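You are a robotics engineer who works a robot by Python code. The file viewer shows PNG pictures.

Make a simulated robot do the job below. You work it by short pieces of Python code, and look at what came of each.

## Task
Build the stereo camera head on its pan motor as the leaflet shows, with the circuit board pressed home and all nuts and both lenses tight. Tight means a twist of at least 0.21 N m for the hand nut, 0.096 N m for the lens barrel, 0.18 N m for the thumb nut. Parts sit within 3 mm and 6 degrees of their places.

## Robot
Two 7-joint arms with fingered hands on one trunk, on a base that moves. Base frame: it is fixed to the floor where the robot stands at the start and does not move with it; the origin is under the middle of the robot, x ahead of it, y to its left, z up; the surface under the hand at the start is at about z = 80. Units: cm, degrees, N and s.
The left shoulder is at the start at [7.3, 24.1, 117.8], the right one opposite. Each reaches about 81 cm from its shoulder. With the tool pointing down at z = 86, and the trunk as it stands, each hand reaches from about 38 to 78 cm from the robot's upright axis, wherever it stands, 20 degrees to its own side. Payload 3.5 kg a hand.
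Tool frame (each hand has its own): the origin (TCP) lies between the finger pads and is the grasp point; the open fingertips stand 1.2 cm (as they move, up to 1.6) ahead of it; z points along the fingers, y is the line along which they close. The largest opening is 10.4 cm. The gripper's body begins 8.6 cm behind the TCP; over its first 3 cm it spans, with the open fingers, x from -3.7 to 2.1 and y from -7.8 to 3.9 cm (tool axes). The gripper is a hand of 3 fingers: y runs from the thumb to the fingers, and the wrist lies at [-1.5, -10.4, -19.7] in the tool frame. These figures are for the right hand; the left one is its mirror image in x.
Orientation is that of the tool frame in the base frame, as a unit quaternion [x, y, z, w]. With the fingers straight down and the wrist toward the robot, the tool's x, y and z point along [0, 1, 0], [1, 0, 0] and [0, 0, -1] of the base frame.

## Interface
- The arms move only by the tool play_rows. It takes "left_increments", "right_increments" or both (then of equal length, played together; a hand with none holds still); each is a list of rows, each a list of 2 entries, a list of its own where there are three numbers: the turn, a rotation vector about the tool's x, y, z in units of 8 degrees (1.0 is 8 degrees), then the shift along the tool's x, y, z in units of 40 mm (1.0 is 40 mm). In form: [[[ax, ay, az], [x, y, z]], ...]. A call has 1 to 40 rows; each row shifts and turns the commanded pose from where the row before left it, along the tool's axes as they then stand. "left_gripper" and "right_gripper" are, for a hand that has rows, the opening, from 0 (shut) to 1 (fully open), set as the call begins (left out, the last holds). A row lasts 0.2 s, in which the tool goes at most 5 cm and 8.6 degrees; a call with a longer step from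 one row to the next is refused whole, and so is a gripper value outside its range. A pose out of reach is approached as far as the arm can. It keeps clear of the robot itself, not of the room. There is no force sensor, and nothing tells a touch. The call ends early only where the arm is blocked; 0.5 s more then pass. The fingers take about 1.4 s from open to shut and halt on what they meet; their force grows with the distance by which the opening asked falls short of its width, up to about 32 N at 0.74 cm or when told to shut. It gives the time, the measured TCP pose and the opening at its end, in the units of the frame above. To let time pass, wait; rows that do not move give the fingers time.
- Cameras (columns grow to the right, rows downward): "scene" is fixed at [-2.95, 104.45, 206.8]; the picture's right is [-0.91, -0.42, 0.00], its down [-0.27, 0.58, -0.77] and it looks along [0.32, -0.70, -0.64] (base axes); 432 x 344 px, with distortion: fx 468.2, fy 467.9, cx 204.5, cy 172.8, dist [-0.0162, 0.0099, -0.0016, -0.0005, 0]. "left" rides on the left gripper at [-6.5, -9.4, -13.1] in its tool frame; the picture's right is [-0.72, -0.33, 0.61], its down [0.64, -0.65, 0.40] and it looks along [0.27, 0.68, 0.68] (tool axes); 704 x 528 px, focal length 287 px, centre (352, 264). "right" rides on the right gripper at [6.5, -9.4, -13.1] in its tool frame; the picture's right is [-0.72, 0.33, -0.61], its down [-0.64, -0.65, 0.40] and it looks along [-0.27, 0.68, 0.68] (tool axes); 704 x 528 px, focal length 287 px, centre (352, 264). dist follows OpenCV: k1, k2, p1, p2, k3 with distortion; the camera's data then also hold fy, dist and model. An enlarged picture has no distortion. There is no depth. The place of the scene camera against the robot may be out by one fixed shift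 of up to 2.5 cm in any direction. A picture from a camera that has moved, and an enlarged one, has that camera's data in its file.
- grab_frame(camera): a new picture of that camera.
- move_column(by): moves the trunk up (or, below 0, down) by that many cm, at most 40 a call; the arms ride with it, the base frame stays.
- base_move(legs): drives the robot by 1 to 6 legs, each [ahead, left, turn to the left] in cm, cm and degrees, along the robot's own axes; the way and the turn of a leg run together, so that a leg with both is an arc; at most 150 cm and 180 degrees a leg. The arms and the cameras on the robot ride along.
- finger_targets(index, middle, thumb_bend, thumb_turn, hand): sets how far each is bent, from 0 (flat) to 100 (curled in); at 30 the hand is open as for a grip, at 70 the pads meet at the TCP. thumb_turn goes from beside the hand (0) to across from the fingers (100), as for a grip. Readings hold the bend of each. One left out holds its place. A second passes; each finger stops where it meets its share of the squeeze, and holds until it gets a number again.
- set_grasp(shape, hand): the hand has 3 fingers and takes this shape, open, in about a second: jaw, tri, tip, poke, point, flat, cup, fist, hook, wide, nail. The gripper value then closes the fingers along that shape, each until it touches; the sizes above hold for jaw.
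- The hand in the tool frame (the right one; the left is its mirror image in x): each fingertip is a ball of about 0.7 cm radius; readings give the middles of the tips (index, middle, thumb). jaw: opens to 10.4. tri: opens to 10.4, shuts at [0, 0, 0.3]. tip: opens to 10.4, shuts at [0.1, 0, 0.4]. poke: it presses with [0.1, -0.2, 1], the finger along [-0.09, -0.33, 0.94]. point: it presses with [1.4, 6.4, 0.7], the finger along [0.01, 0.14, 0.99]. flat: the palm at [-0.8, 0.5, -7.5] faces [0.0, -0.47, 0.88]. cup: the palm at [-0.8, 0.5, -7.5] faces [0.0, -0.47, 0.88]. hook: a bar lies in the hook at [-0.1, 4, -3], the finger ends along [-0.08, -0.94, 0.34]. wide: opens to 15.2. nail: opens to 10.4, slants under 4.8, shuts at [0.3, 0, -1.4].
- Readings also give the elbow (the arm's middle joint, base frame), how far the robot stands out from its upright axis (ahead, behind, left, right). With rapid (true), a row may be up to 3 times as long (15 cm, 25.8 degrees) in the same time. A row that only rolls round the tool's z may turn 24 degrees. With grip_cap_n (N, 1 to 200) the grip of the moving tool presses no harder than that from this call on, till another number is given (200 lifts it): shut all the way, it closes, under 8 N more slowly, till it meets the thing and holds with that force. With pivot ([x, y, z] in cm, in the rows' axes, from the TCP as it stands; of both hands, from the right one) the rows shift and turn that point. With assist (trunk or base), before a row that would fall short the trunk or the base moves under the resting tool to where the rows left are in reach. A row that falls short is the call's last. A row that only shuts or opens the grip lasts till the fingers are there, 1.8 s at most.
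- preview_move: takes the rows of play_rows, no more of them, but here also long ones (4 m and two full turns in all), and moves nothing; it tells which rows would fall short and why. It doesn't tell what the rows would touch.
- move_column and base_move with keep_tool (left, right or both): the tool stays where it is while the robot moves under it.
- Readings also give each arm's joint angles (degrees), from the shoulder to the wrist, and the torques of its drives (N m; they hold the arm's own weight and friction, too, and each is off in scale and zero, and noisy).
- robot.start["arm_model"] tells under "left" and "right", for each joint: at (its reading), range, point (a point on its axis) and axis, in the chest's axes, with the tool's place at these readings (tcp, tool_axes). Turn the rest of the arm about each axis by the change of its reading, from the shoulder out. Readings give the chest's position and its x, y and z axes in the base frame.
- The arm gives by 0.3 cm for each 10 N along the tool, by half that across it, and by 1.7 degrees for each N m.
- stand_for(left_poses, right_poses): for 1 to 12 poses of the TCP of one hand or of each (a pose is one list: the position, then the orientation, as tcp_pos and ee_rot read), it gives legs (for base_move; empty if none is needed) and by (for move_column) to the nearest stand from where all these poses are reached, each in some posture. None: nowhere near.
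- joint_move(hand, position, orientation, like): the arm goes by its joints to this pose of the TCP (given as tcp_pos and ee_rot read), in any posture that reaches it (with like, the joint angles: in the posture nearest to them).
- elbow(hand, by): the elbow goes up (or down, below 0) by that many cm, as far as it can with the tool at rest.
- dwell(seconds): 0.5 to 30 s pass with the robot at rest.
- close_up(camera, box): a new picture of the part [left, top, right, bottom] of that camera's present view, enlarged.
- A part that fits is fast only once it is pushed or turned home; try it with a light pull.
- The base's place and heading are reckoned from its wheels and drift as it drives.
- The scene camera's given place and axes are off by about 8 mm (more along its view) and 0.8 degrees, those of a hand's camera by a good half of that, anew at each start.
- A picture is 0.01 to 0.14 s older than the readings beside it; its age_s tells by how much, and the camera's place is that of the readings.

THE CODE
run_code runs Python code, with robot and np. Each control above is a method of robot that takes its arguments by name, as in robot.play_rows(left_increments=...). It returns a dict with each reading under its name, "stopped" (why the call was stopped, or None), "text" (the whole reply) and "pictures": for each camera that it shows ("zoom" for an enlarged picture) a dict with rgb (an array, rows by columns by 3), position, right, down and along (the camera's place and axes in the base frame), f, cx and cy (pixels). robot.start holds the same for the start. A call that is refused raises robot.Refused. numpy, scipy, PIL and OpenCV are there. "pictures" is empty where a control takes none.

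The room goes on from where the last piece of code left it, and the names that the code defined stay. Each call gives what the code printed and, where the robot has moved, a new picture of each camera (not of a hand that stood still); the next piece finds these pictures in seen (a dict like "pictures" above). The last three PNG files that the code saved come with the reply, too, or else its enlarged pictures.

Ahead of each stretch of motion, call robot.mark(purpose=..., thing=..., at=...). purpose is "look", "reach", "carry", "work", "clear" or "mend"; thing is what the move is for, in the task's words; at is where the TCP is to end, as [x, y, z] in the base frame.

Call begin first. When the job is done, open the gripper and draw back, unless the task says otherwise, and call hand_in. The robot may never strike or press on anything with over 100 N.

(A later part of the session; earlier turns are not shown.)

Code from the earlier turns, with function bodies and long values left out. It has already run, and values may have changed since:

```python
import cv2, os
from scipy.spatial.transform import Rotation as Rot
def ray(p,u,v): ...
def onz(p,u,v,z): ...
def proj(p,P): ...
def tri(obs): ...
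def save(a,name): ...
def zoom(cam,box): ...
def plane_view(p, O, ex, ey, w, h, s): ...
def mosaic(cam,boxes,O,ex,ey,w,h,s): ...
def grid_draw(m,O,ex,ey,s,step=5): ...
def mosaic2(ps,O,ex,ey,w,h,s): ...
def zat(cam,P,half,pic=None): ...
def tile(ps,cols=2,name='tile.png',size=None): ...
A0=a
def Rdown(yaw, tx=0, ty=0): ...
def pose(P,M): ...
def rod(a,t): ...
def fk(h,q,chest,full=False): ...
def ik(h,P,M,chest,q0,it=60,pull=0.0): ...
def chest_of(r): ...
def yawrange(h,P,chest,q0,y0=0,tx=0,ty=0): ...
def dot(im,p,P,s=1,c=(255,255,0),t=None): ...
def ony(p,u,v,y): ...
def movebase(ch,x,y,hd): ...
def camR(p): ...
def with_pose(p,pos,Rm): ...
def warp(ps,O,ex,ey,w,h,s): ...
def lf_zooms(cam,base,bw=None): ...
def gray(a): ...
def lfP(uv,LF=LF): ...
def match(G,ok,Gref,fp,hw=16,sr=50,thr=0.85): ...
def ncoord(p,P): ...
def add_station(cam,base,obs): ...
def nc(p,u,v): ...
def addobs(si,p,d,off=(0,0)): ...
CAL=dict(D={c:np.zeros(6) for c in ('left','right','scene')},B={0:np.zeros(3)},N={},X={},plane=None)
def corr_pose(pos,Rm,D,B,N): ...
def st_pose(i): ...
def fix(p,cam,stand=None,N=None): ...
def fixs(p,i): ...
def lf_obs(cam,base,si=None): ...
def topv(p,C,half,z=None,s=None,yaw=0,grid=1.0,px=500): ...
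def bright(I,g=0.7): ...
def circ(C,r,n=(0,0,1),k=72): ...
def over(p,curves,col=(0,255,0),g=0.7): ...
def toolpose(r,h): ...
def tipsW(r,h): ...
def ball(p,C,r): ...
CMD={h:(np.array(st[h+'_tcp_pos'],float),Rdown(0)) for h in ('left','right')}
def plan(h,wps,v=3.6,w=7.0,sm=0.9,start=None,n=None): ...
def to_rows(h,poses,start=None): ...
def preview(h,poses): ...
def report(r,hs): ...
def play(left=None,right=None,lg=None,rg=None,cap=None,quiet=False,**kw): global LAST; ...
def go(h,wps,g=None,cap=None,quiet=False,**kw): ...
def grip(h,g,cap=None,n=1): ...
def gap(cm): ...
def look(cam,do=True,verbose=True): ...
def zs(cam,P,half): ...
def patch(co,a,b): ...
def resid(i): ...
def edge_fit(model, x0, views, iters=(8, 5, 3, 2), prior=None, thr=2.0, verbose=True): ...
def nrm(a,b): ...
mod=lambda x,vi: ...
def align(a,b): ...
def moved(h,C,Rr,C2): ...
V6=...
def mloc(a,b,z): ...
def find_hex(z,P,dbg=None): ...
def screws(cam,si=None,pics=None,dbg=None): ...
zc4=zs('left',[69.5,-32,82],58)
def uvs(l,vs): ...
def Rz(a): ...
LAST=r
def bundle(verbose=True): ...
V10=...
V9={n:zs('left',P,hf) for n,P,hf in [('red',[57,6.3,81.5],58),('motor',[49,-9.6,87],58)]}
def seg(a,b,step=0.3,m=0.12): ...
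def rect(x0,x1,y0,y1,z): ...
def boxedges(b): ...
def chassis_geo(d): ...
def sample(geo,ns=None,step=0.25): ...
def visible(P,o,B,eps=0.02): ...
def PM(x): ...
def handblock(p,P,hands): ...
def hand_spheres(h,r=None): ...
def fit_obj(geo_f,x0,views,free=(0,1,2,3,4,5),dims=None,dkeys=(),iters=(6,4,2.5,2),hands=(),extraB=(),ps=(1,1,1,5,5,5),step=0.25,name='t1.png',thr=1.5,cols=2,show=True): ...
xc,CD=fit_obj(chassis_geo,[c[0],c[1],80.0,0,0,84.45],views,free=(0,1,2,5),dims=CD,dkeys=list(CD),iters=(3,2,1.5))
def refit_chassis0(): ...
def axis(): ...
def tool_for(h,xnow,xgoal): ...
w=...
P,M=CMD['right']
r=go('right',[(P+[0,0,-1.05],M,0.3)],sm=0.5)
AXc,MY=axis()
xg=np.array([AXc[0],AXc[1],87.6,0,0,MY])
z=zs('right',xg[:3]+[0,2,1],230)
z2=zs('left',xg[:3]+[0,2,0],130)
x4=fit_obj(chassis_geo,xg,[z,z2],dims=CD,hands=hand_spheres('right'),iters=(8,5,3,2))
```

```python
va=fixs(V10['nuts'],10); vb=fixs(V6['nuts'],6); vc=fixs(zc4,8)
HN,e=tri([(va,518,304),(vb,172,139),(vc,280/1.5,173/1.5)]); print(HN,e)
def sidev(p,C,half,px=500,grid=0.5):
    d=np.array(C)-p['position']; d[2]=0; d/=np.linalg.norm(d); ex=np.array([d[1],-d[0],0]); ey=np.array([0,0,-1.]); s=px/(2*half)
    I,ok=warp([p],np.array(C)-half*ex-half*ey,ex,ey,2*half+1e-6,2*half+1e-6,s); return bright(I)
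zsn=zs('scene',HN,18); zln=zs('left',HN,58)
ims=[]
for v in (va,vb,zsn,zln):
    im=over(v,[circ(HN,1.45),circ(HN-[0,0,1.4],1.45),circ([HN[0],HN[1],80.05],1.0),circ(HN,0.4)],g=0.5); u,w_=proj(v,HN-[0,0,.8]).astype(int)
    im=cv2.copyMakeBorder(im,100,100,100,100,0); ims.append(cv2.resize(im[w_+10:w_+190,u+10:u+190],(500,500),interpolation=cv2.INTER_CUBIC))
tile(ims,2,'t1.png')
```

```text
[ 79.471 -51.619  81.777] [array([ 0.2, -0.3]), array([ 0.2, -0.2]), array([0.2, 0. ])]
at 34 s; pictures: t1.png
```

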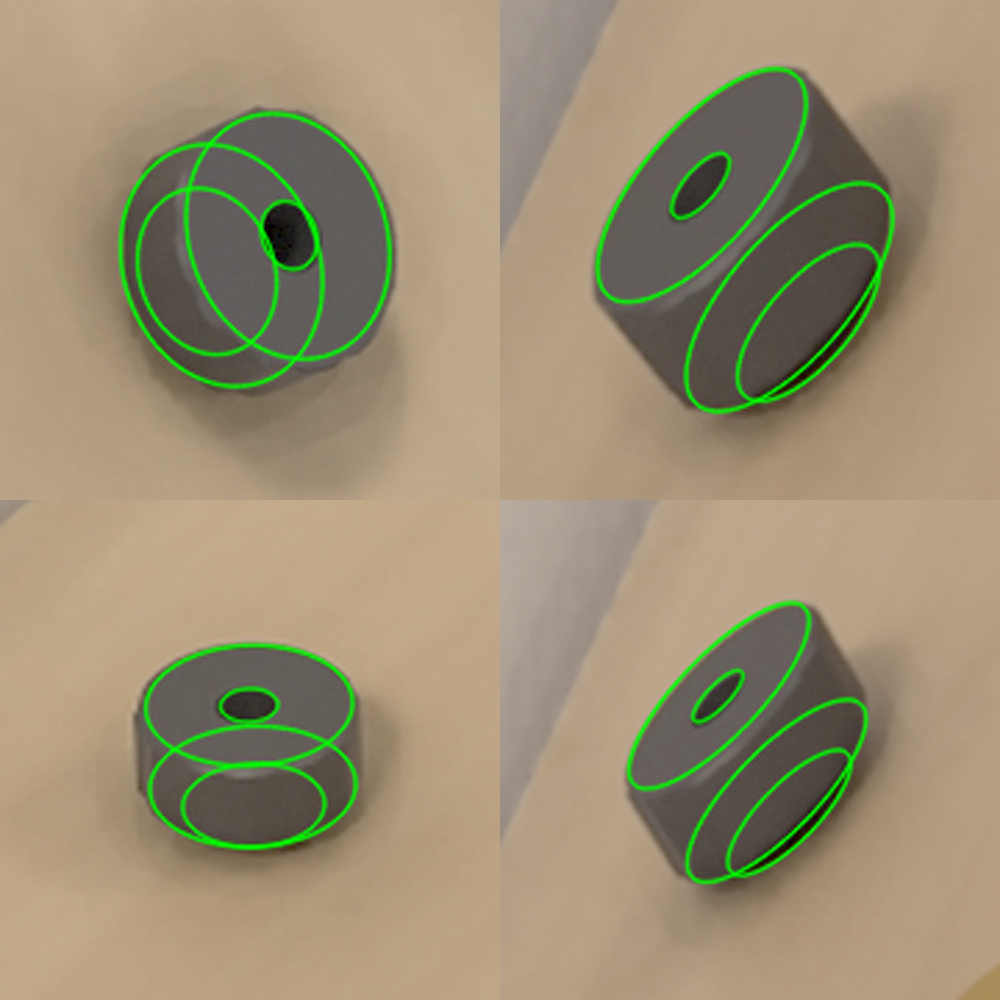

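```python
robot.mark(purpose='clear',thing='chassis',at=[48.1,-9.2,96])
P,M=CMD['right']
r=play(right=[(P+[0,0,0.1],M),(P+[0,0,0.15],M)],rg=0.97,quiet=True)
ps1=plan('right',[(P+[0,0,1.5],M,1.2),(P+[0.5,-0.5,7.5],M,2.8)],sm=0.5)
Mn=Rdown(-8); Pn=HN+[0,0,-0.5+0.38]+Mn[:,0]*0.22
ps=plan('right',[(P+[0,0,1.5],M,1.2),(P+[0,0,7.5],M,2.8),(Pn+[-6,8,12],Mn),(Pn+[0,0,4.5],Mn,2.5)])
print(len(ps),preview('right',ps+[(Pn,Mn)]))
r=play(right=ps[:6],quiet=True)
robot.mark(purpose='reach',thing='hand nut',at=Pn.tolist())
r=play(right=ps[6:],rg=gap(4.6))
si=look('right',verbose=False)
z=zs('right',HN,58); T=tipsW(r,'right'); print(r['right_fingertips'])
z2=zs('left',x4[:3]+[0,2,0],130); z3=zs('scene',x4[:3],30)
x5=fit_obj(chassis_geo,x4,[z2,z3],dims=CD,iters=(8,5,3,2),name='t2.png')
save(over(z,[circ(HN,1.5),circ(HN,0.4)],g=0.5),'t1.png')
```

```text
23 every row is in reach
right fingertips at the last pose, as now bent (base frame): [[85.0, -51.6, 81.5], [84.8, -53.3, 81.4], [74.0, -50.7, 81.6]]
right t 40.5 P [ 79.4  -51.46  86.5 ] err [-0.1  -0.06  0.34] ang [ 0.    0.   -0.03] gap 4.59 q [90, 49, -100, 54, 71, -42, 42] stop None
station 16 right 0
[[0.6, 2.94, 0.33], [-1.15, 2.89, 0.32], [0.07, -3.19, 0.31]]
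pose [48.96 -9.41 87.66  0.04  0.02 -7.26] {}
at 41 s; pictures: scene, right, t2.png, t1.png
```

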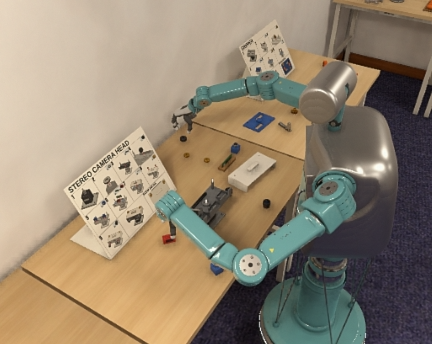

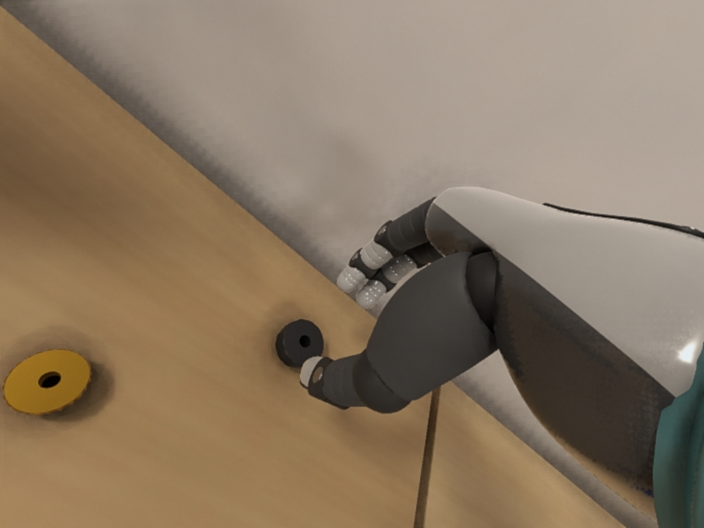

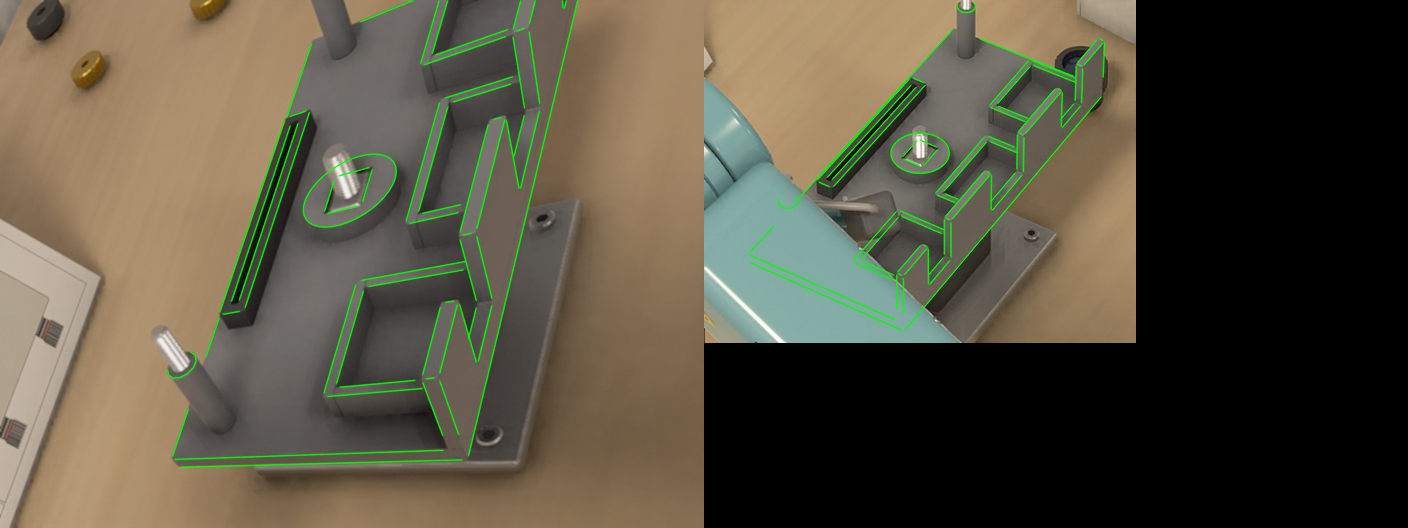

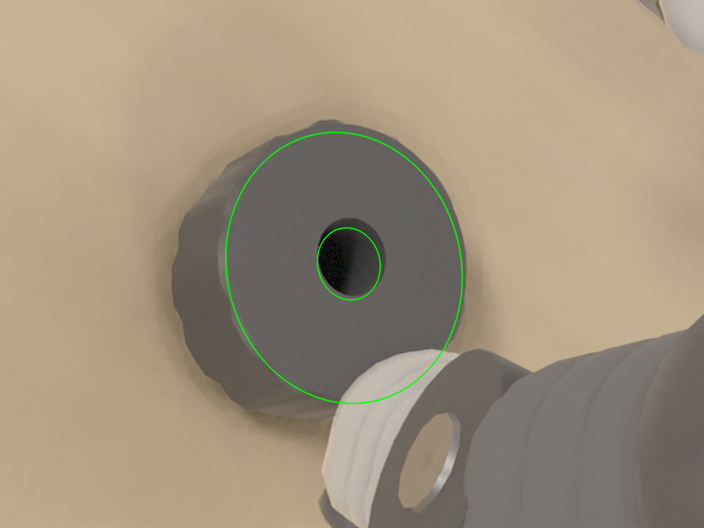

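```python
print(r['chest position'],r['right_elbow'],r['right_joint torques'])
V16=dict(tnF=zs('right',[72.9,-41.6,81.2],70))
Pn=Pn+[0,0.04,0]
r=go('right',[(Pn+[0,0,1.2],Mn,1.8),(Pn,Mn,0.7)],sm=0.6); print(r['chest position'],r['right_joint torques'])
```

```text
[8.18, -20.87, 117.99] [42.89, -57.75, 113.64] [18.3, 1.62, 4.67, -0.7, -0.2, 0.83, 0.0]
right t 41.8 P [ 79.52 -51.44  81.71] err [ 0.02 -0.08  0.05] ang [ 0.    0.   -0.03] gap 4.59 q [84, 45, -99, 47, 71, -37, 40] stop None
[8.17, -20.86, 117.99] [18.48, 1.74, 4.0, -1.42, -0.17, 0.82, -0.01]
at 42 s; pictures: scene, right, 356_zoom.png
```

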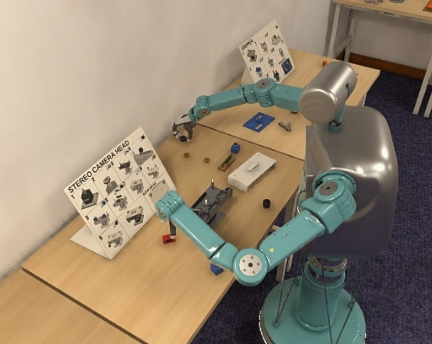

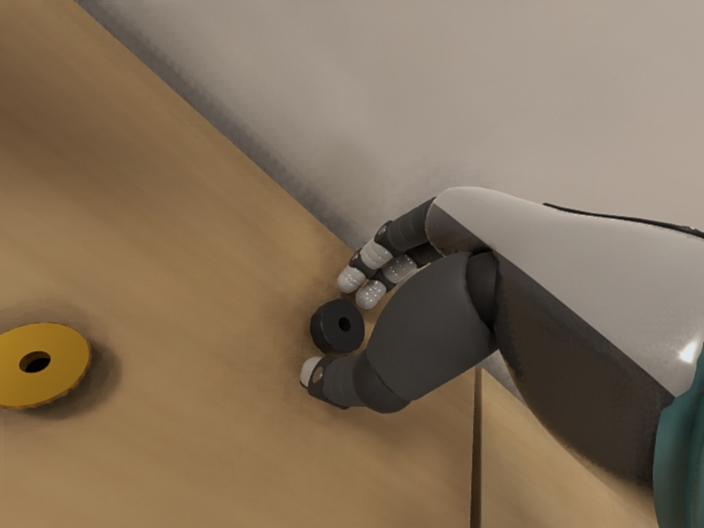

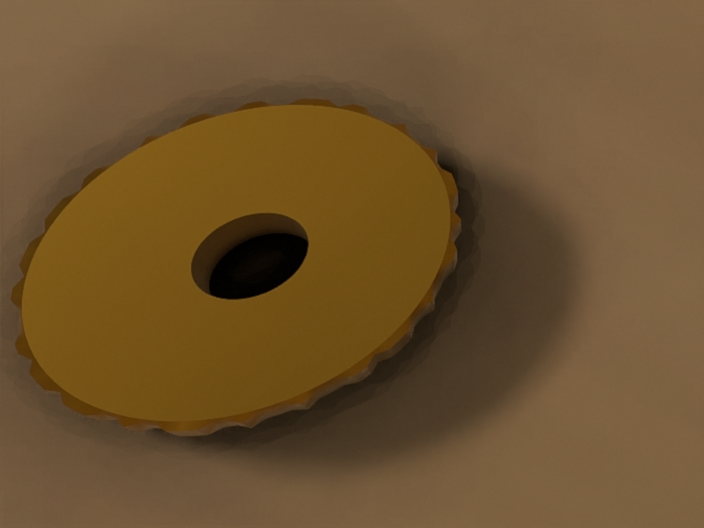

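```python
Pn2=Pn+[0,0,-0.12]
play(right=[(Pn2,Mn)],quiet=True)
r=grip('right',0,cap=15)
def at_axis(C,yaw,off=(-0.22,0.0),M0=None):
    M=Rdown(yaw); return np.array(C,float)-M[:,0]*off[0]-M[:,1]*off[1],M
Cs=np.array([AXc[0],AXc[1],93.1])
ps=plan('right',[(Pn2+[0,0,2],Mn,1.2),(Pn2+[-4,4,11],Rdown(8)),(Cs+[3,-8,5],Rdown(95)),(at_axis(Cs+[0,0,2],130)[0],Rdown(130)),(at_axis(Cs,130)[0],Rdown(130),1.0)],w=7.8)
tw=[at_axis(Cs-[0,0,2],y) for y in range(130,-91,-10)]
print(len(ps),preview('right',ps[::2]+tw))
```

```text
right t 43.8 P [ 79.48 -51.52  81.64] err [-0.02 -0.16  0.1 ] ang [ 0.    0.   -0.03] gap 2.72 q [84, 45, -99, 47, 71, -37, 41] stop None
  tips [[0.6, 1.86, 0.35], [-1.03, 2.07, 0.43], [0.09, -1.99, 0.16]] bend [61.0, 60.0, 59.0, 100.0]
25 every row is in reach
right fingertips at the last pose, as now bent (base frame): [[49.7, -11.3, 90.8], [48.0, -11.4, 90.8], [49.2, -7.4, 91.0]]
at 44 s; pictures: scene, right
```

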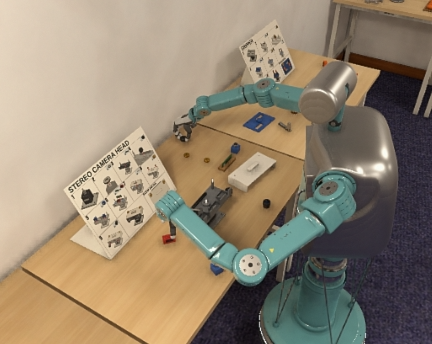

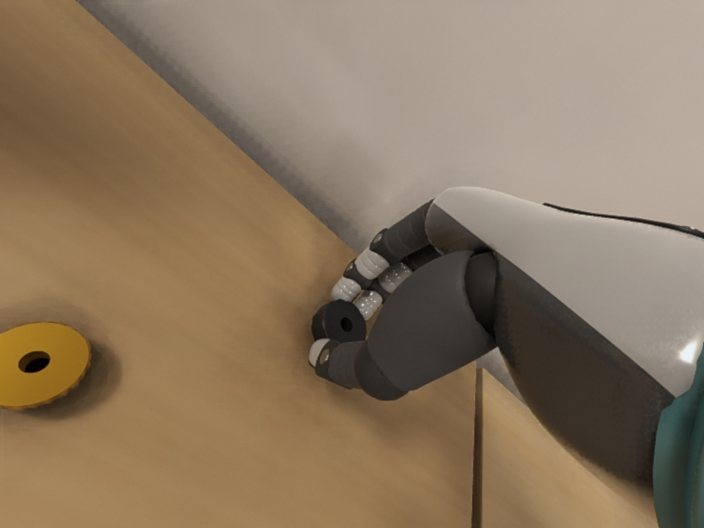

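```python
robot.mark(purpose='carry',thing='hand nut',at=[48.9,-9.5,92.2])
r=play(right=ps); print(r['right_fingertips'],[l for l in r['text'].split('\n') if 'allow' in l])
si=look('right',do=False); screws('right'); bundle(False); AXc,MY=axis()
C=Cs+[0,0,0.12]
zA=zs('right',C-[0,0,1],65); zB=zs('left',C-[0,0,1],58); zC=zs('scene',C-[0,0,1],18)
def nut_geo(d):
    return [],[((0,0,0),d['r'],(0,0,1)),((0,0,0),d['h'],(0,0,1)),((0,0,-d['t']),d['r'],(0,0,1))],[]
ND=dict(r=1.5,h=0.43,t=1.38)
def nutmodel(d):
    def f(x,vi,views):
        n=nrm(x[3],x[4]); C=x[:3]; return [circ(C,d['r'],n),circ(C,d['h'],n),circ(C-n*d['t'],d['r'],n)]
    return f
tile([over(z,nutmodel(ND)(np.r_[C,0,0],0,0)+[circ(CAL['X']['stud'],0.4)],g=0.55) for z in (zA,zB,zC)],2,'t1.png')
```

```text
right t 49.2 P [48.67 -9.55 93.28] err [-0.1   0.    0.18] ang [-0.07 -0.15 -0.01] gap 2.61 q [91, 19, -87, 79, 115, -69, -62] stop None
[[0.55, 1.78, 0.28], [-1.14, 1.91, 0.35], [0.19, -2.12, 0.3]] ["right joints allow a turn about the tool's z of: [220.0, -110.0]"]
station 17 right 9
at 49 s; pictures: scene, right, t1.png
```

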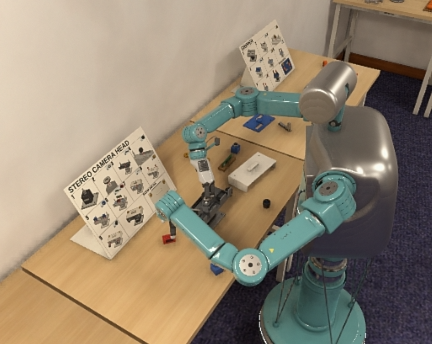

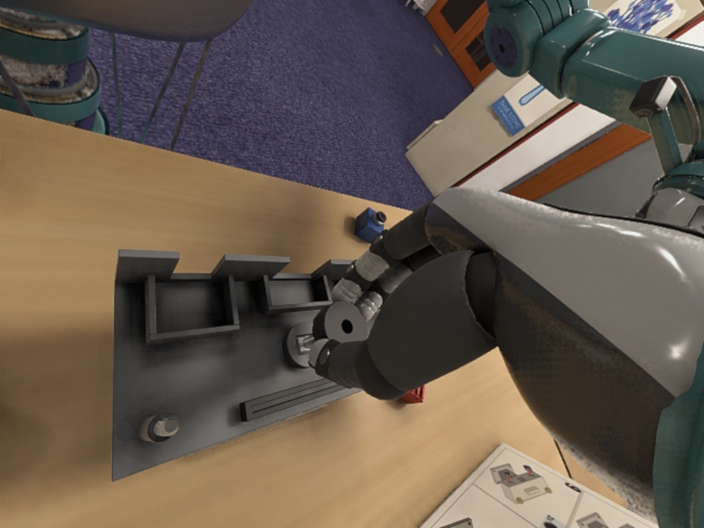

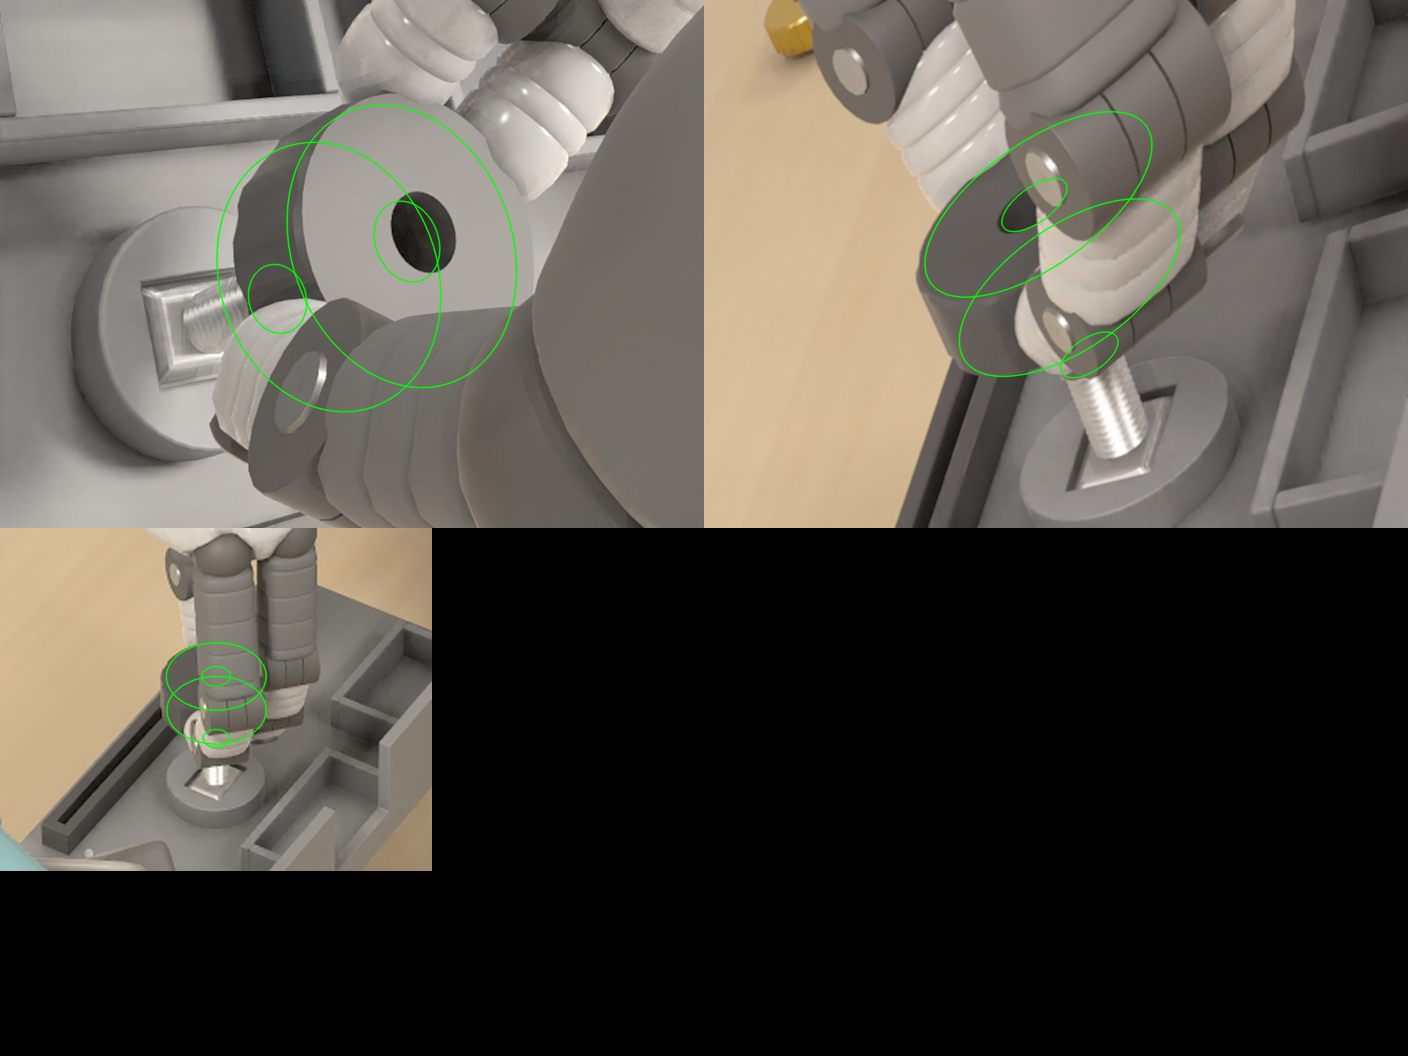

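```python
def frame_n(n):
    n=np.array(n,float)/np.linalg.norm(n); a=np.cross([0.3,0.9,0.1] if abs(n[1])<.8 else [0.9,.1,.3],n); a/=np.linalg.norm(a); return np.array([a,np.cross(n,a),n]).T
def fit_cyl(C0,n0,views,rims,hands=(),iters=(16,10,6,3,2),ps=(1,1,1,8,8),name='t1.png',sides=(),g=0.55,thr=1.5,k=90,show=True,cols=2):
    # rims: (height along n, radius, 'all'|'near'); sides: (h0,h1,radius)
    F=frame_n(n0); C0=np.array(C0,float); t=np.linspace(0,2*np.pi,k,endpoint=False)
    def curves(x,vi):
        M=F@Rot.from_euler('xy',x[3:5],degrees=True).as_matrix(); C=x[:3]; o=M.T@(views[vi]['position']-C); a0=np.arctan2(o[1],o[0]); out=[]
        for h,r,w in rims:
            am=np.arccos(min(1,r/np.hypot(*o[:2]))); tt=a0+(np.linspace(-np.pi,np.pi,k) if w=='all' else np.linspace(-am,am,k//2) if w=='near' else np.linspace(am,2*np.pi-am,k//2))
            out.append(np.stack([r*np.cos(tt),r*np.sin(tt),0*tt+h],1)@M.T+C)
        for h0,h1,r in sides:
            am=np.arccos(min(1,r/np.hypot(*o[:2])))
            for s in (1,-1): out.append(np.stack([r*np.cos(a0+s*am)*np.ones(12),r*np.sin(a0+s*am)*np.ones(12),np.linspace(h0,h1,12)],1)@M.T+C)
        return out
    x0=np.r_[C0,0,0]; vis=[]
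    for vi,v in enumerate(views):
        l=[]
        for i,c in enumerate(curves(x0,vi)):
            idx=np.flatnonzero(handblock(v,c,hands))
            for run in np.split(idx,np.flatnonzero(np.diff(idx)>1)+1):
                if len(run)>=2: l.append((i,run))
        vis.append(l)
    def model(x,vi):
        c=curves(x,vi); return [c[i][run] for i,run in vis[vi]]
    x=edge_fit(model,x0,views,iters,prior=ps,thr=thr,verbose=False) if iters else x0
    n=(F@Rot.from_euler('xy',x[3:5],degrees=True).as_matrix())[:,2]
    if show: tile([over(v,model(x,i),g=g) for i,v in enumerate(views)],cols,name)
    print('cyl',x[:3].round(3),'n',n.round(3),'tilt',np.degrees(np.arccos(min(1,n@F[:,2]))).round(1)); return x[:3],n
def hand_spheres(h,r=None,k=1.0):
    r=r or LAST; P,M=toolpose(r,h); T=np.array(r[h+'_fingertips']); sx=1 if h=='right' else -1; out=[]
    def fch(t):
        a=np.clip((6.0-t[1])/5.3,0,1); return [t,t+[0,0.6+0.5*a,-1.25+0.3*a],t+[0,1.1+1.5*a,-3.3+0.8*a],[t[0]*1.3,3.0,-7.0]]
    a=np.clip((6.0+T[2][1])/5.3,0,1)
    ch=[fch(T[0]),fch(T[1]),[T[2],T[2]+[0,-0.5-0.5*a,-1.6],[0,T[2][1]*0.45-2.7,-4.6],[0,-3.5,-8.5]]]
    for q,c in enumerate(ch):
        c=np.array(c,float); rad=[0.75,0.9,0.95,1.1] if q<2 else [0.8,0.95,1.15,1.9]
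        for j in range(3):
            for t in np.linspace(0,1,4,endpoint=False): out.append((P+M@(c[j]*(1-t)+c[j+1]*t),k*(rad[j]*(1-t)+rad[j+1]*t)))
    for c,rr in (([0,1.5,-8.5],2.2),([0,-1,-10.5],2.8),([0,-4,-13],3),([0,-7,-16],3.5)): out.append((P+M@(np.array(c)+[-0.6*sx,0,0]),rr))
    return out
zw=zs('right',x5[:3]+[0,-3,1],200)
xr=fit_obj(chassis_geo,x5,[zw],dims=CD,hands=hand_spheres('right')+[(C,1.8)],iters=(6,4,2),name='t2.png'); print(x5)
c0=onz(zA,423,232,93.25); print(c0)
HNR=[(0,1.5,'all'),(0,0.43,'all'),(-1.38,1.53,'near')]
cn,nn=fit_cyl(c0,[0,0,1],[zA,zB,zC],HNR,hand_spheres('right'),sides=[(-1.3,-0.1,1.54)],iters=(10,6,4,2)); print(AXc,CAL['X']['stud'])
```

```text
pose [48.94 -9.4  87.74 -0.02 -0.2  -7.38] {}
[48.964 -9.412 87.663  0.037  0.019 -7.264]
[48.9   -9.191 93.25 ]
cyl [48.908 -9.259 93.341] n [-0.03  -0.018  0.999] tilt 2.0
[48.952 -9.407 81.167] [48.961 -9.413 90.655]
at 49 s; pictures: t2.png, t1.png
```

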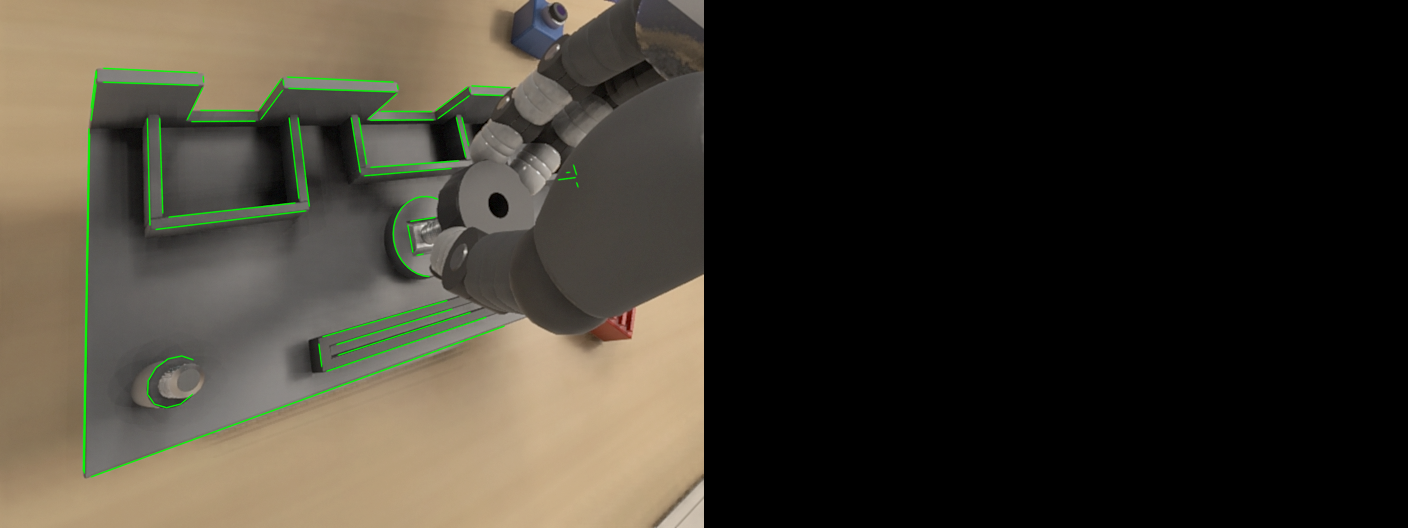

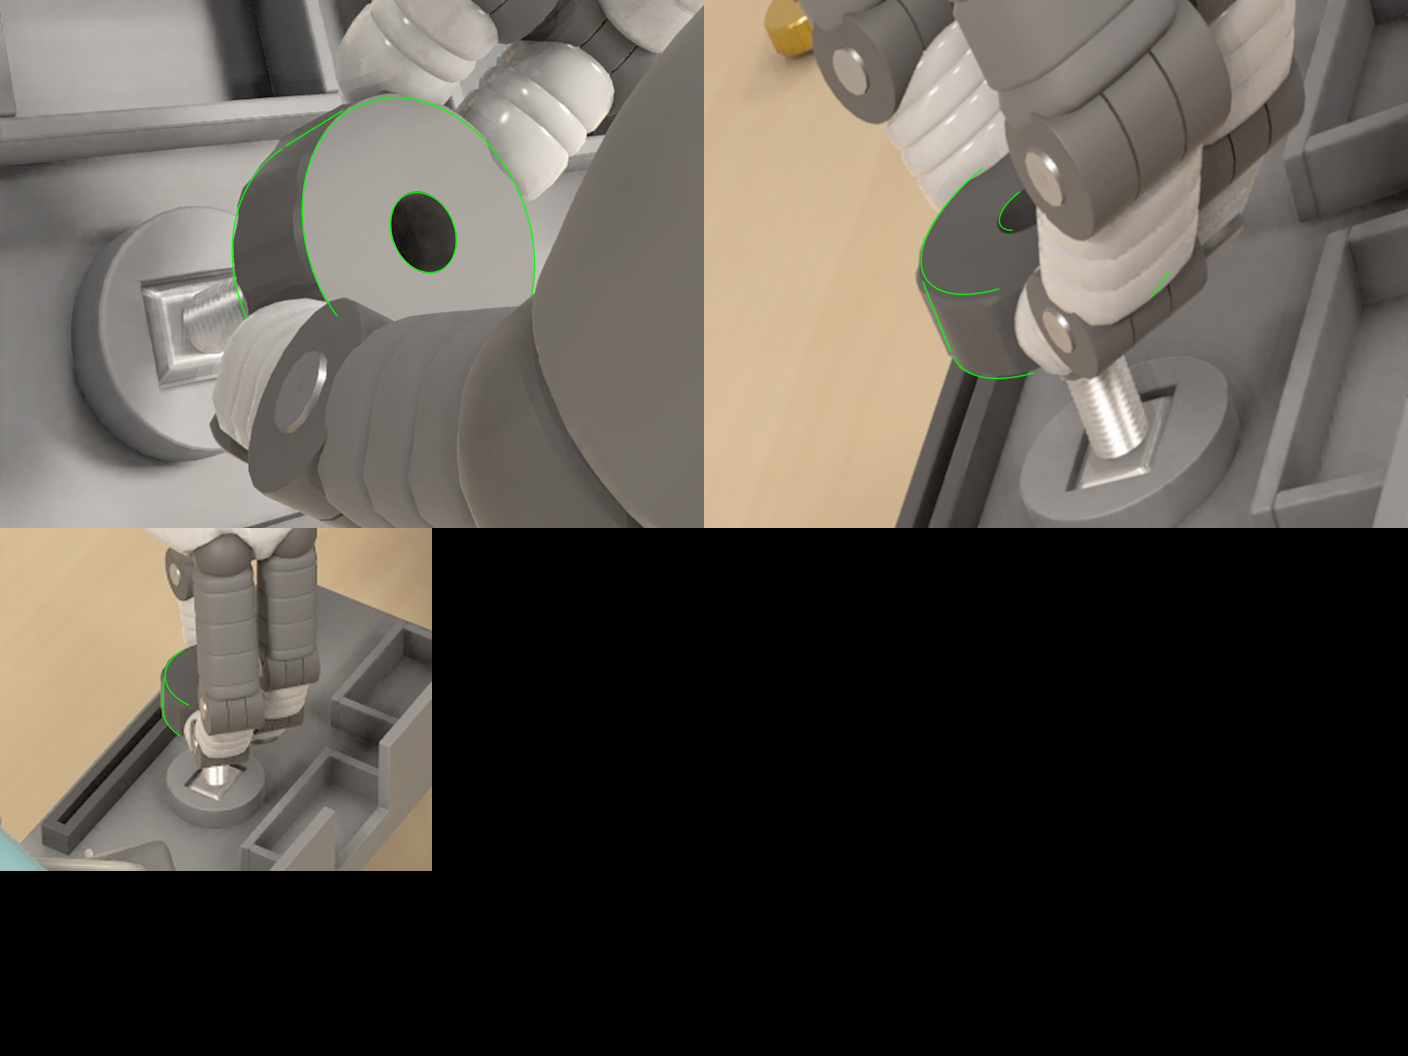

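```python
AX=np.array([48.955,-9.41,0]); Rr=align(nn,[0,0,1])
w=[moved('right',cn,Rr,AX+[0,0,92.8])+(0.5,),moved('right',cn,Rr,AX+[0,0,92.0])+(0.25,)]
r=go('right',w,sm=0.5); print(r['right_joint torques'],r['right_fingertips'])
def meas_nut(C,rims=None,sides=None,cams=('right','left','scene'),h='right',iters=(12,8,5,3,2),n0=(0,0,1),hf=65,dz=0.8):
    si=look(h,do=False); screws(h); bundle(False)
    vs=[zs(c,np.array(C)-np.array(n0)*dz,{'scene':18,h:hf}.get(c,58)) for c in cams]
    return fit_cyl(C,n0,vs,rims or HNR,hand_spheres(h),sides=sides or [(-1.3,-0.1,1.54)],iters=iters)
cn,nn=meas_nut(AX+[0,0,92.05])
```

```text
right t 50.5 P [48.68 -9.73 91.86] err [-0.13 -0.02  0.09] ang [ 0.31 -0.16 -0.13] gap 2.62 q [90, 18, -88, 76, 116, -69, -63] stop None
[18.76, -0.33, 5.1, 0.19, 0.37, 0.45, -0.06] [[0.55, 1.78, 0.28], [-1.14, 1.91, 0.35], [0.19, -2.12, 0.3]]
station 18 right 8
cyl [49.    -9.453 92.017] n [-0.006 -0.008  1.   ] tilt 0.5
at 51 s; pictures: scene, right, t1.png
```

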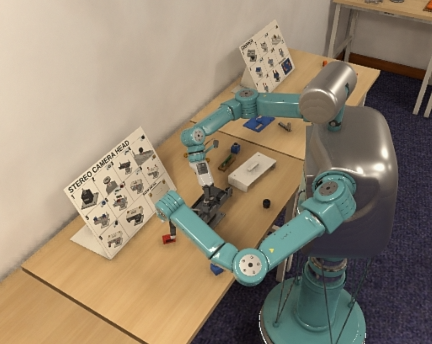

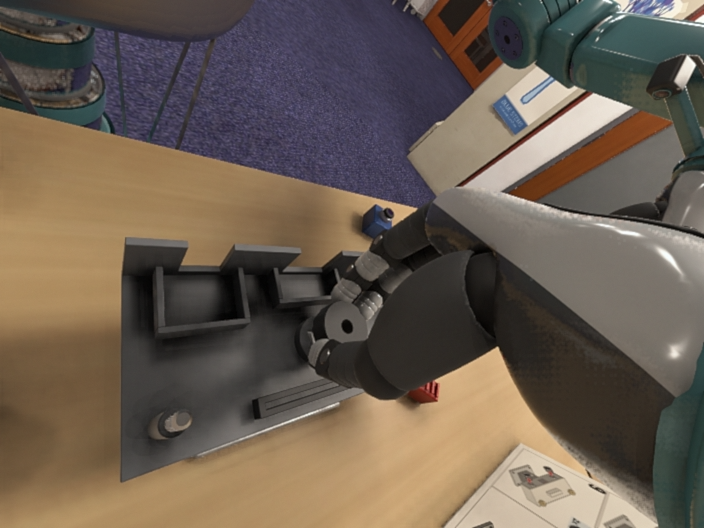

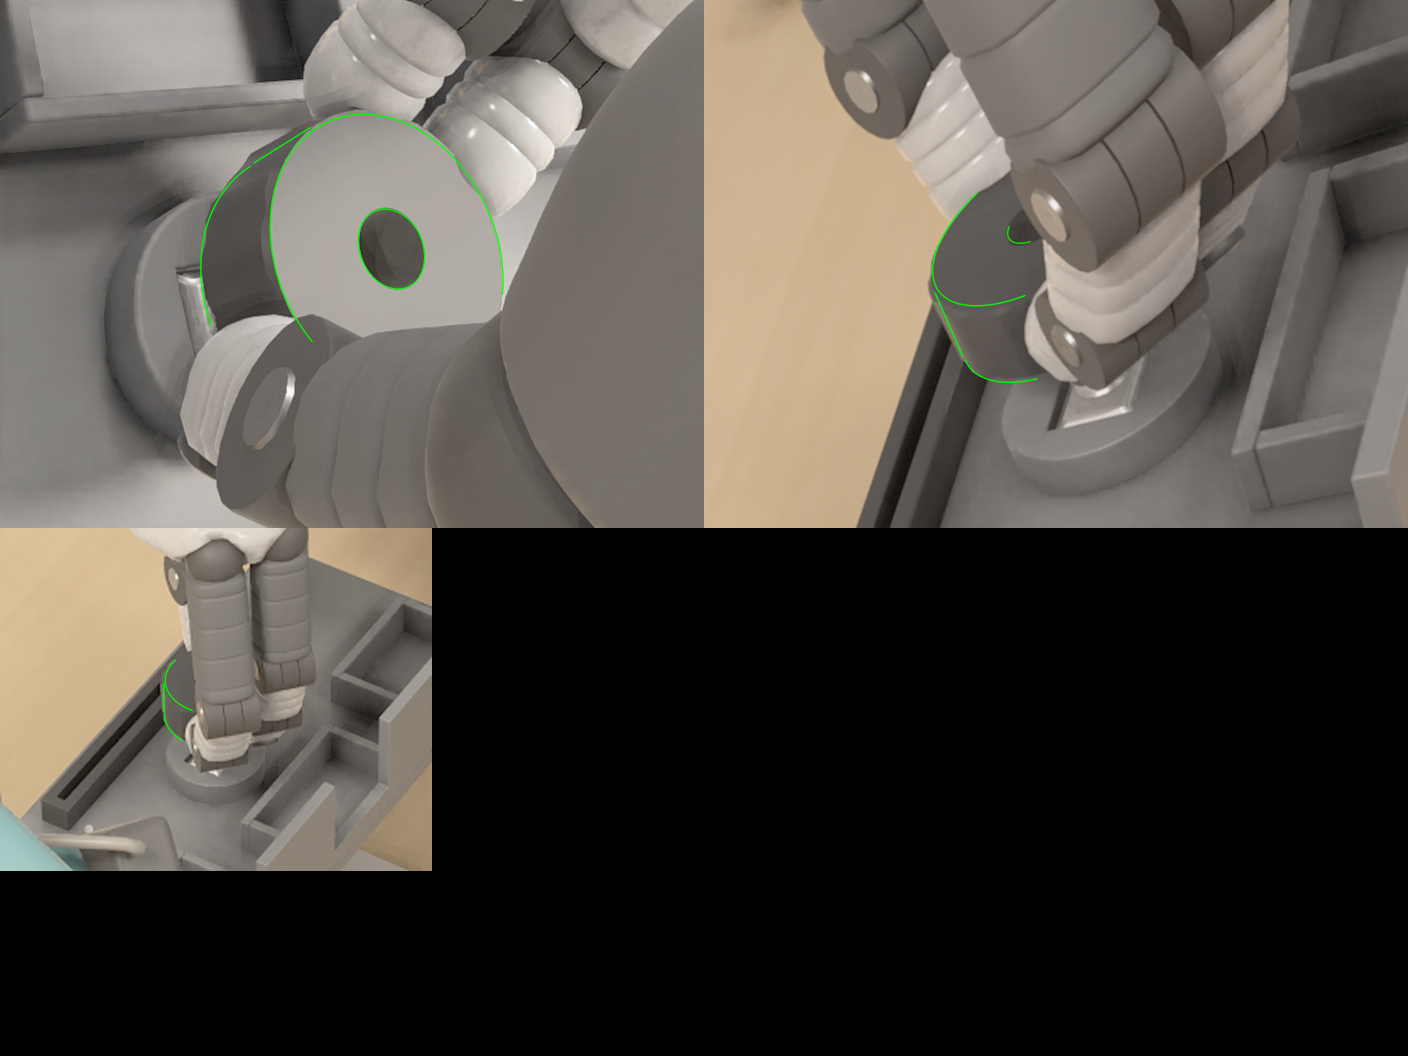

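```python
P,M=CMD['right']
r=go('right',[(P+[-0.03,0.03,-0.5],M,0.2)],sm=0.4); print(r['right_joint torques'],r['right_fingertips'])
cn,nn=meas_nut(AX+[0,0,91.6])
```

```text
right t 51.6 P [48.66 -9.81 91.25] err [-0.12 -0.13 -0.02] ang [ 0.31 -0.16 -0.13] gap 2.62 q [89, 18, -88, 76, 116, -69, -64] stop None
[18.68, -0.23, 5.52, 0.56, 0.33, 0.47, -0.04] [[0.55, 1.78, 0.28], [-1.05, 1.98, 0.29], [-0.08, -2.09, 0.24]]
station 19 right 8
cyl [49.031 -9.395 91.488] n [ 0.022 -0.001  1.   ] tilt 1.2
at 52 s; pictures: scene, right, t1.png
```

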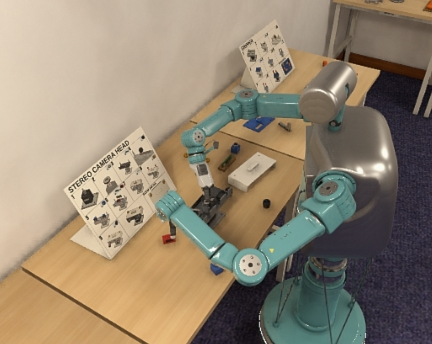

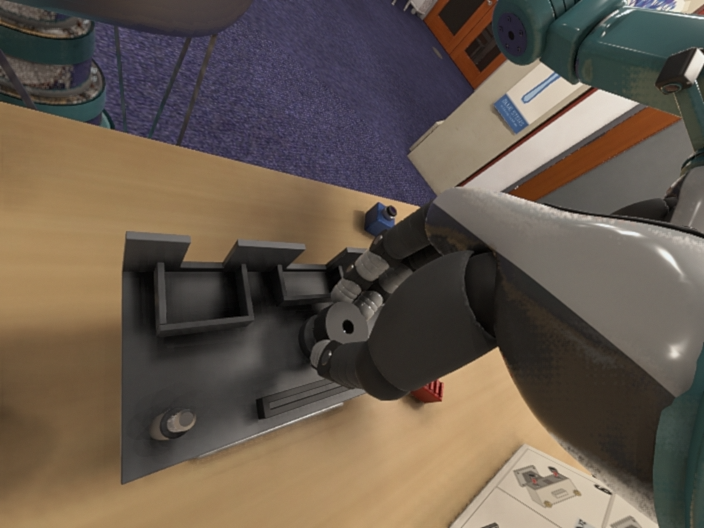

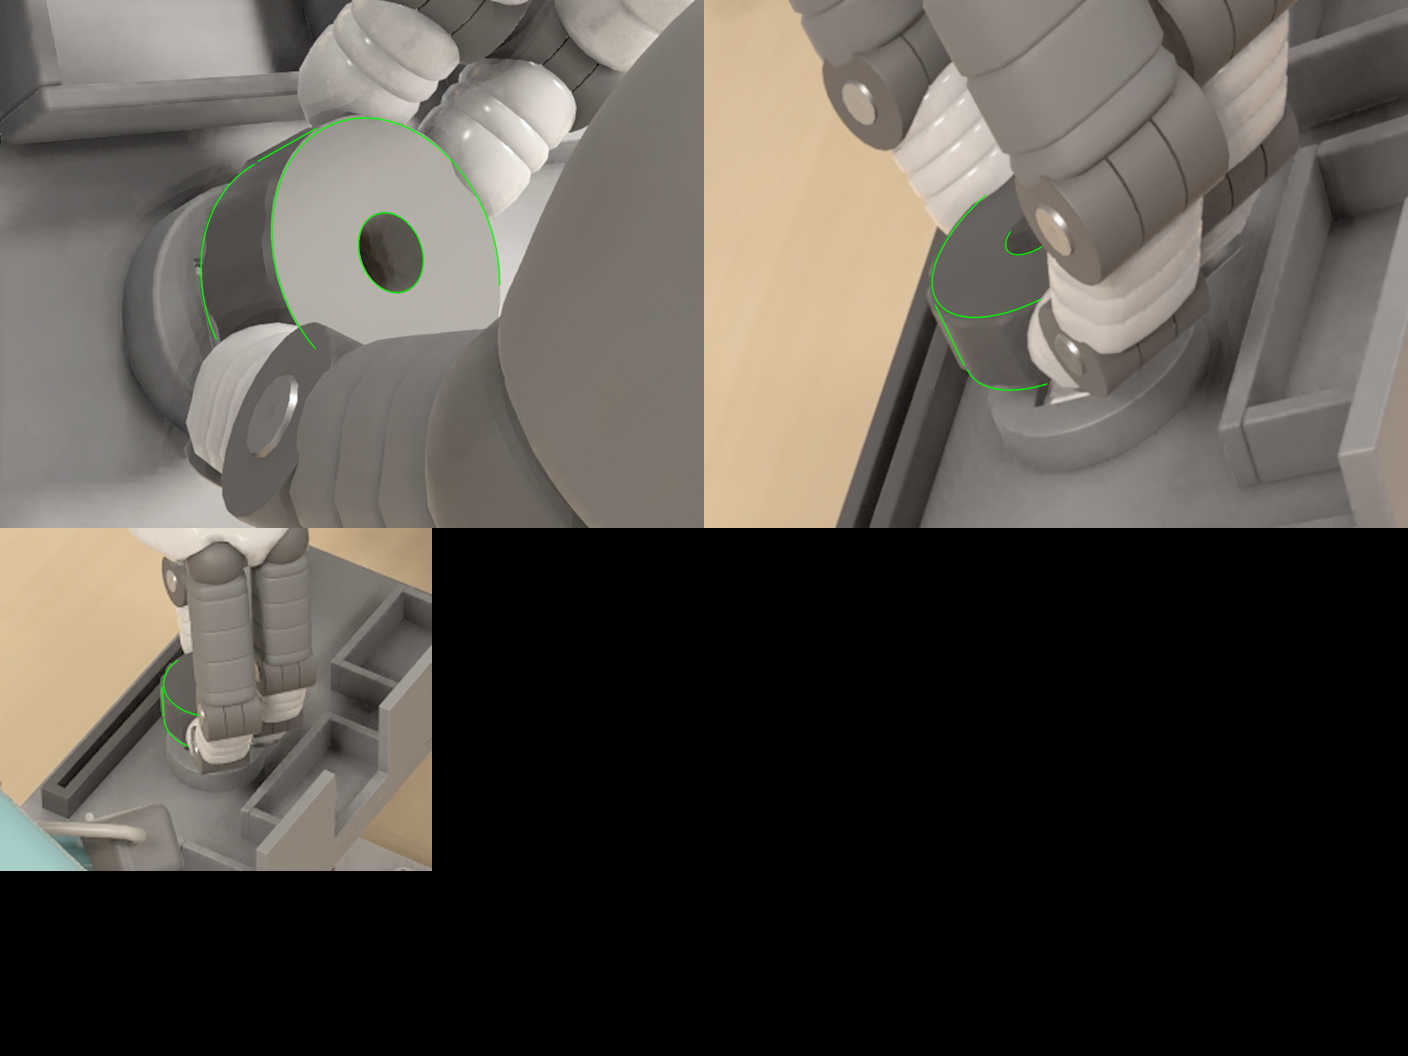

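```python
P,M=CMD['right']
r=go('right',[(P+[0,0,-0.5],M,0.2)],sm=0.4); print(r['right_joint torques'],r['right_fingertips'])
cn,nn=meas_nut(AX+[0,0,91.1])
```

```text
right t 52.9 P [48.69 -9.74 91.09] err [-0.09 -0.06  0.32] ang [ 0.35 -0.26 -0.12] gap 2.63 q [89, 18, -88, 76, 115, -69, -64] stop None
[16.69, 0.13, 4.57, 0.15, 0.14, 0.31, -0.06] [[0.58, 1.74, 0.27], [-1.07, 1.92, 0.39], [0.01, -1.99, 0.26]]
station 20 right 8
cyl [48.954 -9.409 91.288] n [-0.039 -0.021  0.999] tilt 2.5
at 53 s; pictures: scene, t1.png
```

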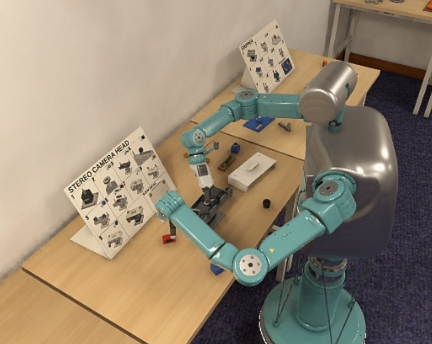

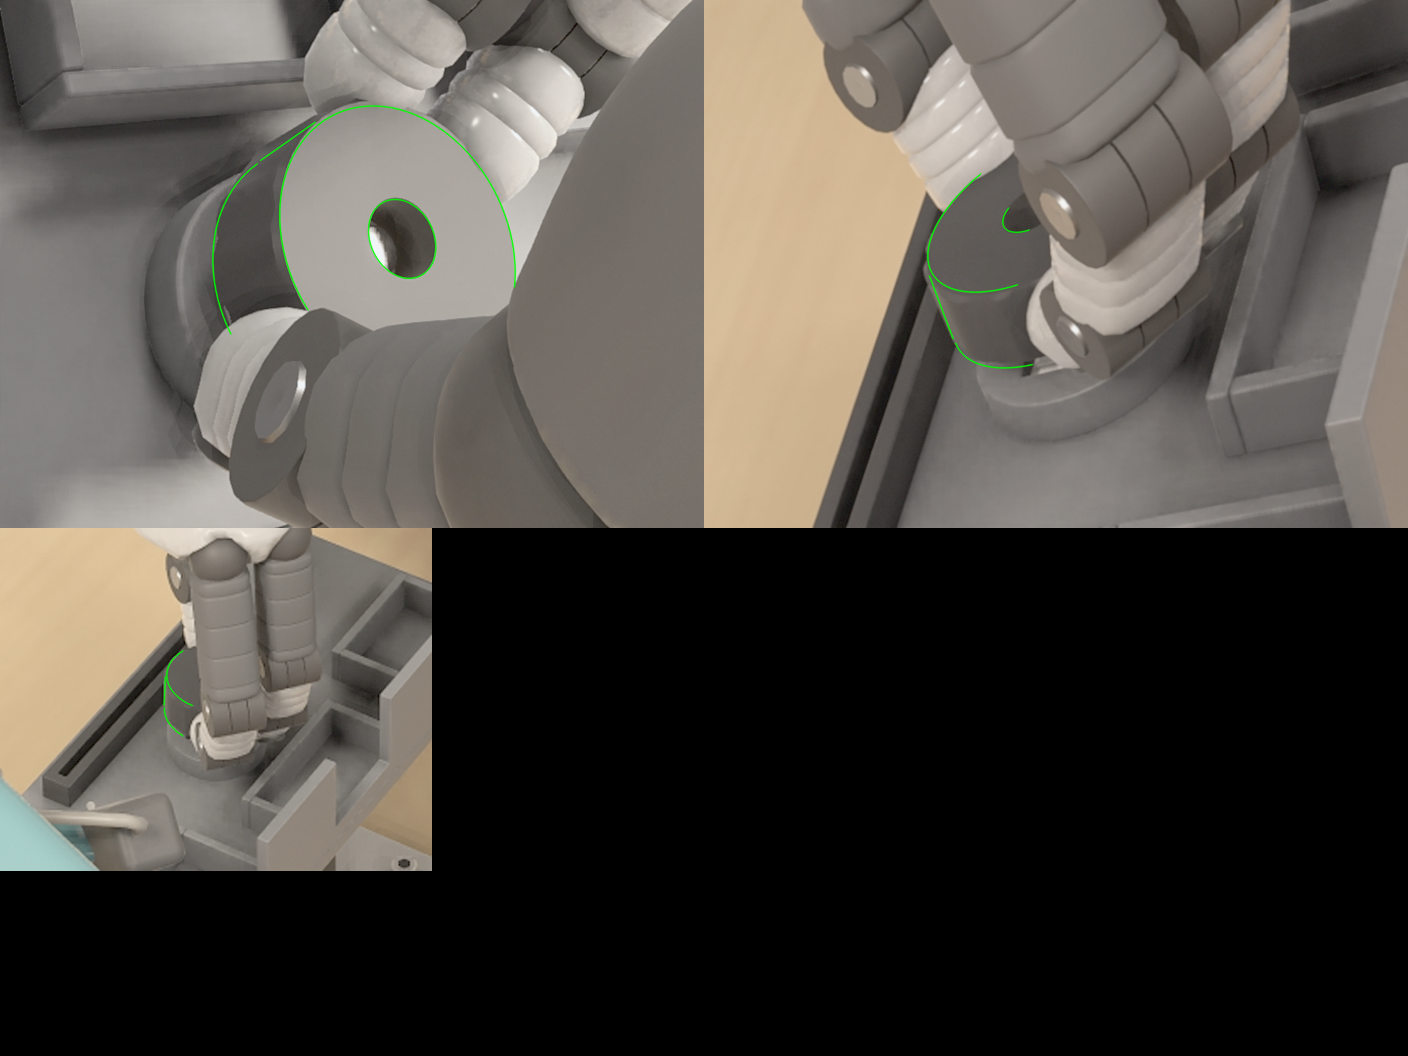

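```python
CMD['right']=(CMD['right'][0]+[-0.075,-0.05,0.05],CMD['right'][1])
def twist(h,C,n,ang,adv=0.0,w=8.0,start=None,ease=2):
    # right-hand turn about n (points into the part), advancing along n
    P,M=start or CMD[h]; n=np.array(n,float)/np.linalg.norm(n); C=np.array(C,float)
    N=int(np.ceil(abs(ang)/w+ease)); s=np.minimum(1,np.minimum(np.arange(1,N+1),np.arange(N,0,-1))/(ease+1)); s=np.cumsum(s)/s.sum()
    out=[]
    for t in s:
        Rr=Rot.from_rotvec(n*np.radians(ang*t)).as_matrix(); out.append((C+Rr@(P-C)+n*adv*t,Rr@M))
    return out
def yaw_of(h): y=CMD[h][1][:,1]; return np.degrees(np.arctan2(y[1],y[0]))
robot.mark(purpose='work',thing='hand nut',at=[48.95,-9.4,90.7])
P,M=CMD['right']; s0=(P+[0,0,0.08],M)
r=play(right=twist('right',AX,[0,0,-1],200,0.1,start=s0,w=8.3)); print(r['right_joint torques'],r['right_fingertips'])
cn,nn=meas_nut(AX+[0,0,91.15])
```

```text
right t 58.7 P [49.34 -9.23 90.9 ] err [ 0.04 -0.03  0.1 ] ang [-0.31 -0.23 -0.31] gap 2.55 q [94, -12, -99, 65, 76, -116, 161] stop None
[15.36, -2.28, 4.85, 0.38, 0.37, -0.03, -0.06] [[0.58, 1.74, 0.27], [-1.11, 1.96, 0.28], [0.1, -1.92, 0.21]]
station 21 right 12
cyl [48.931 -9.548 91.062] n [-0.007  0.047  0.999] tilt 2.7
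at 59 s; pictures: scene, right, t1.png
```

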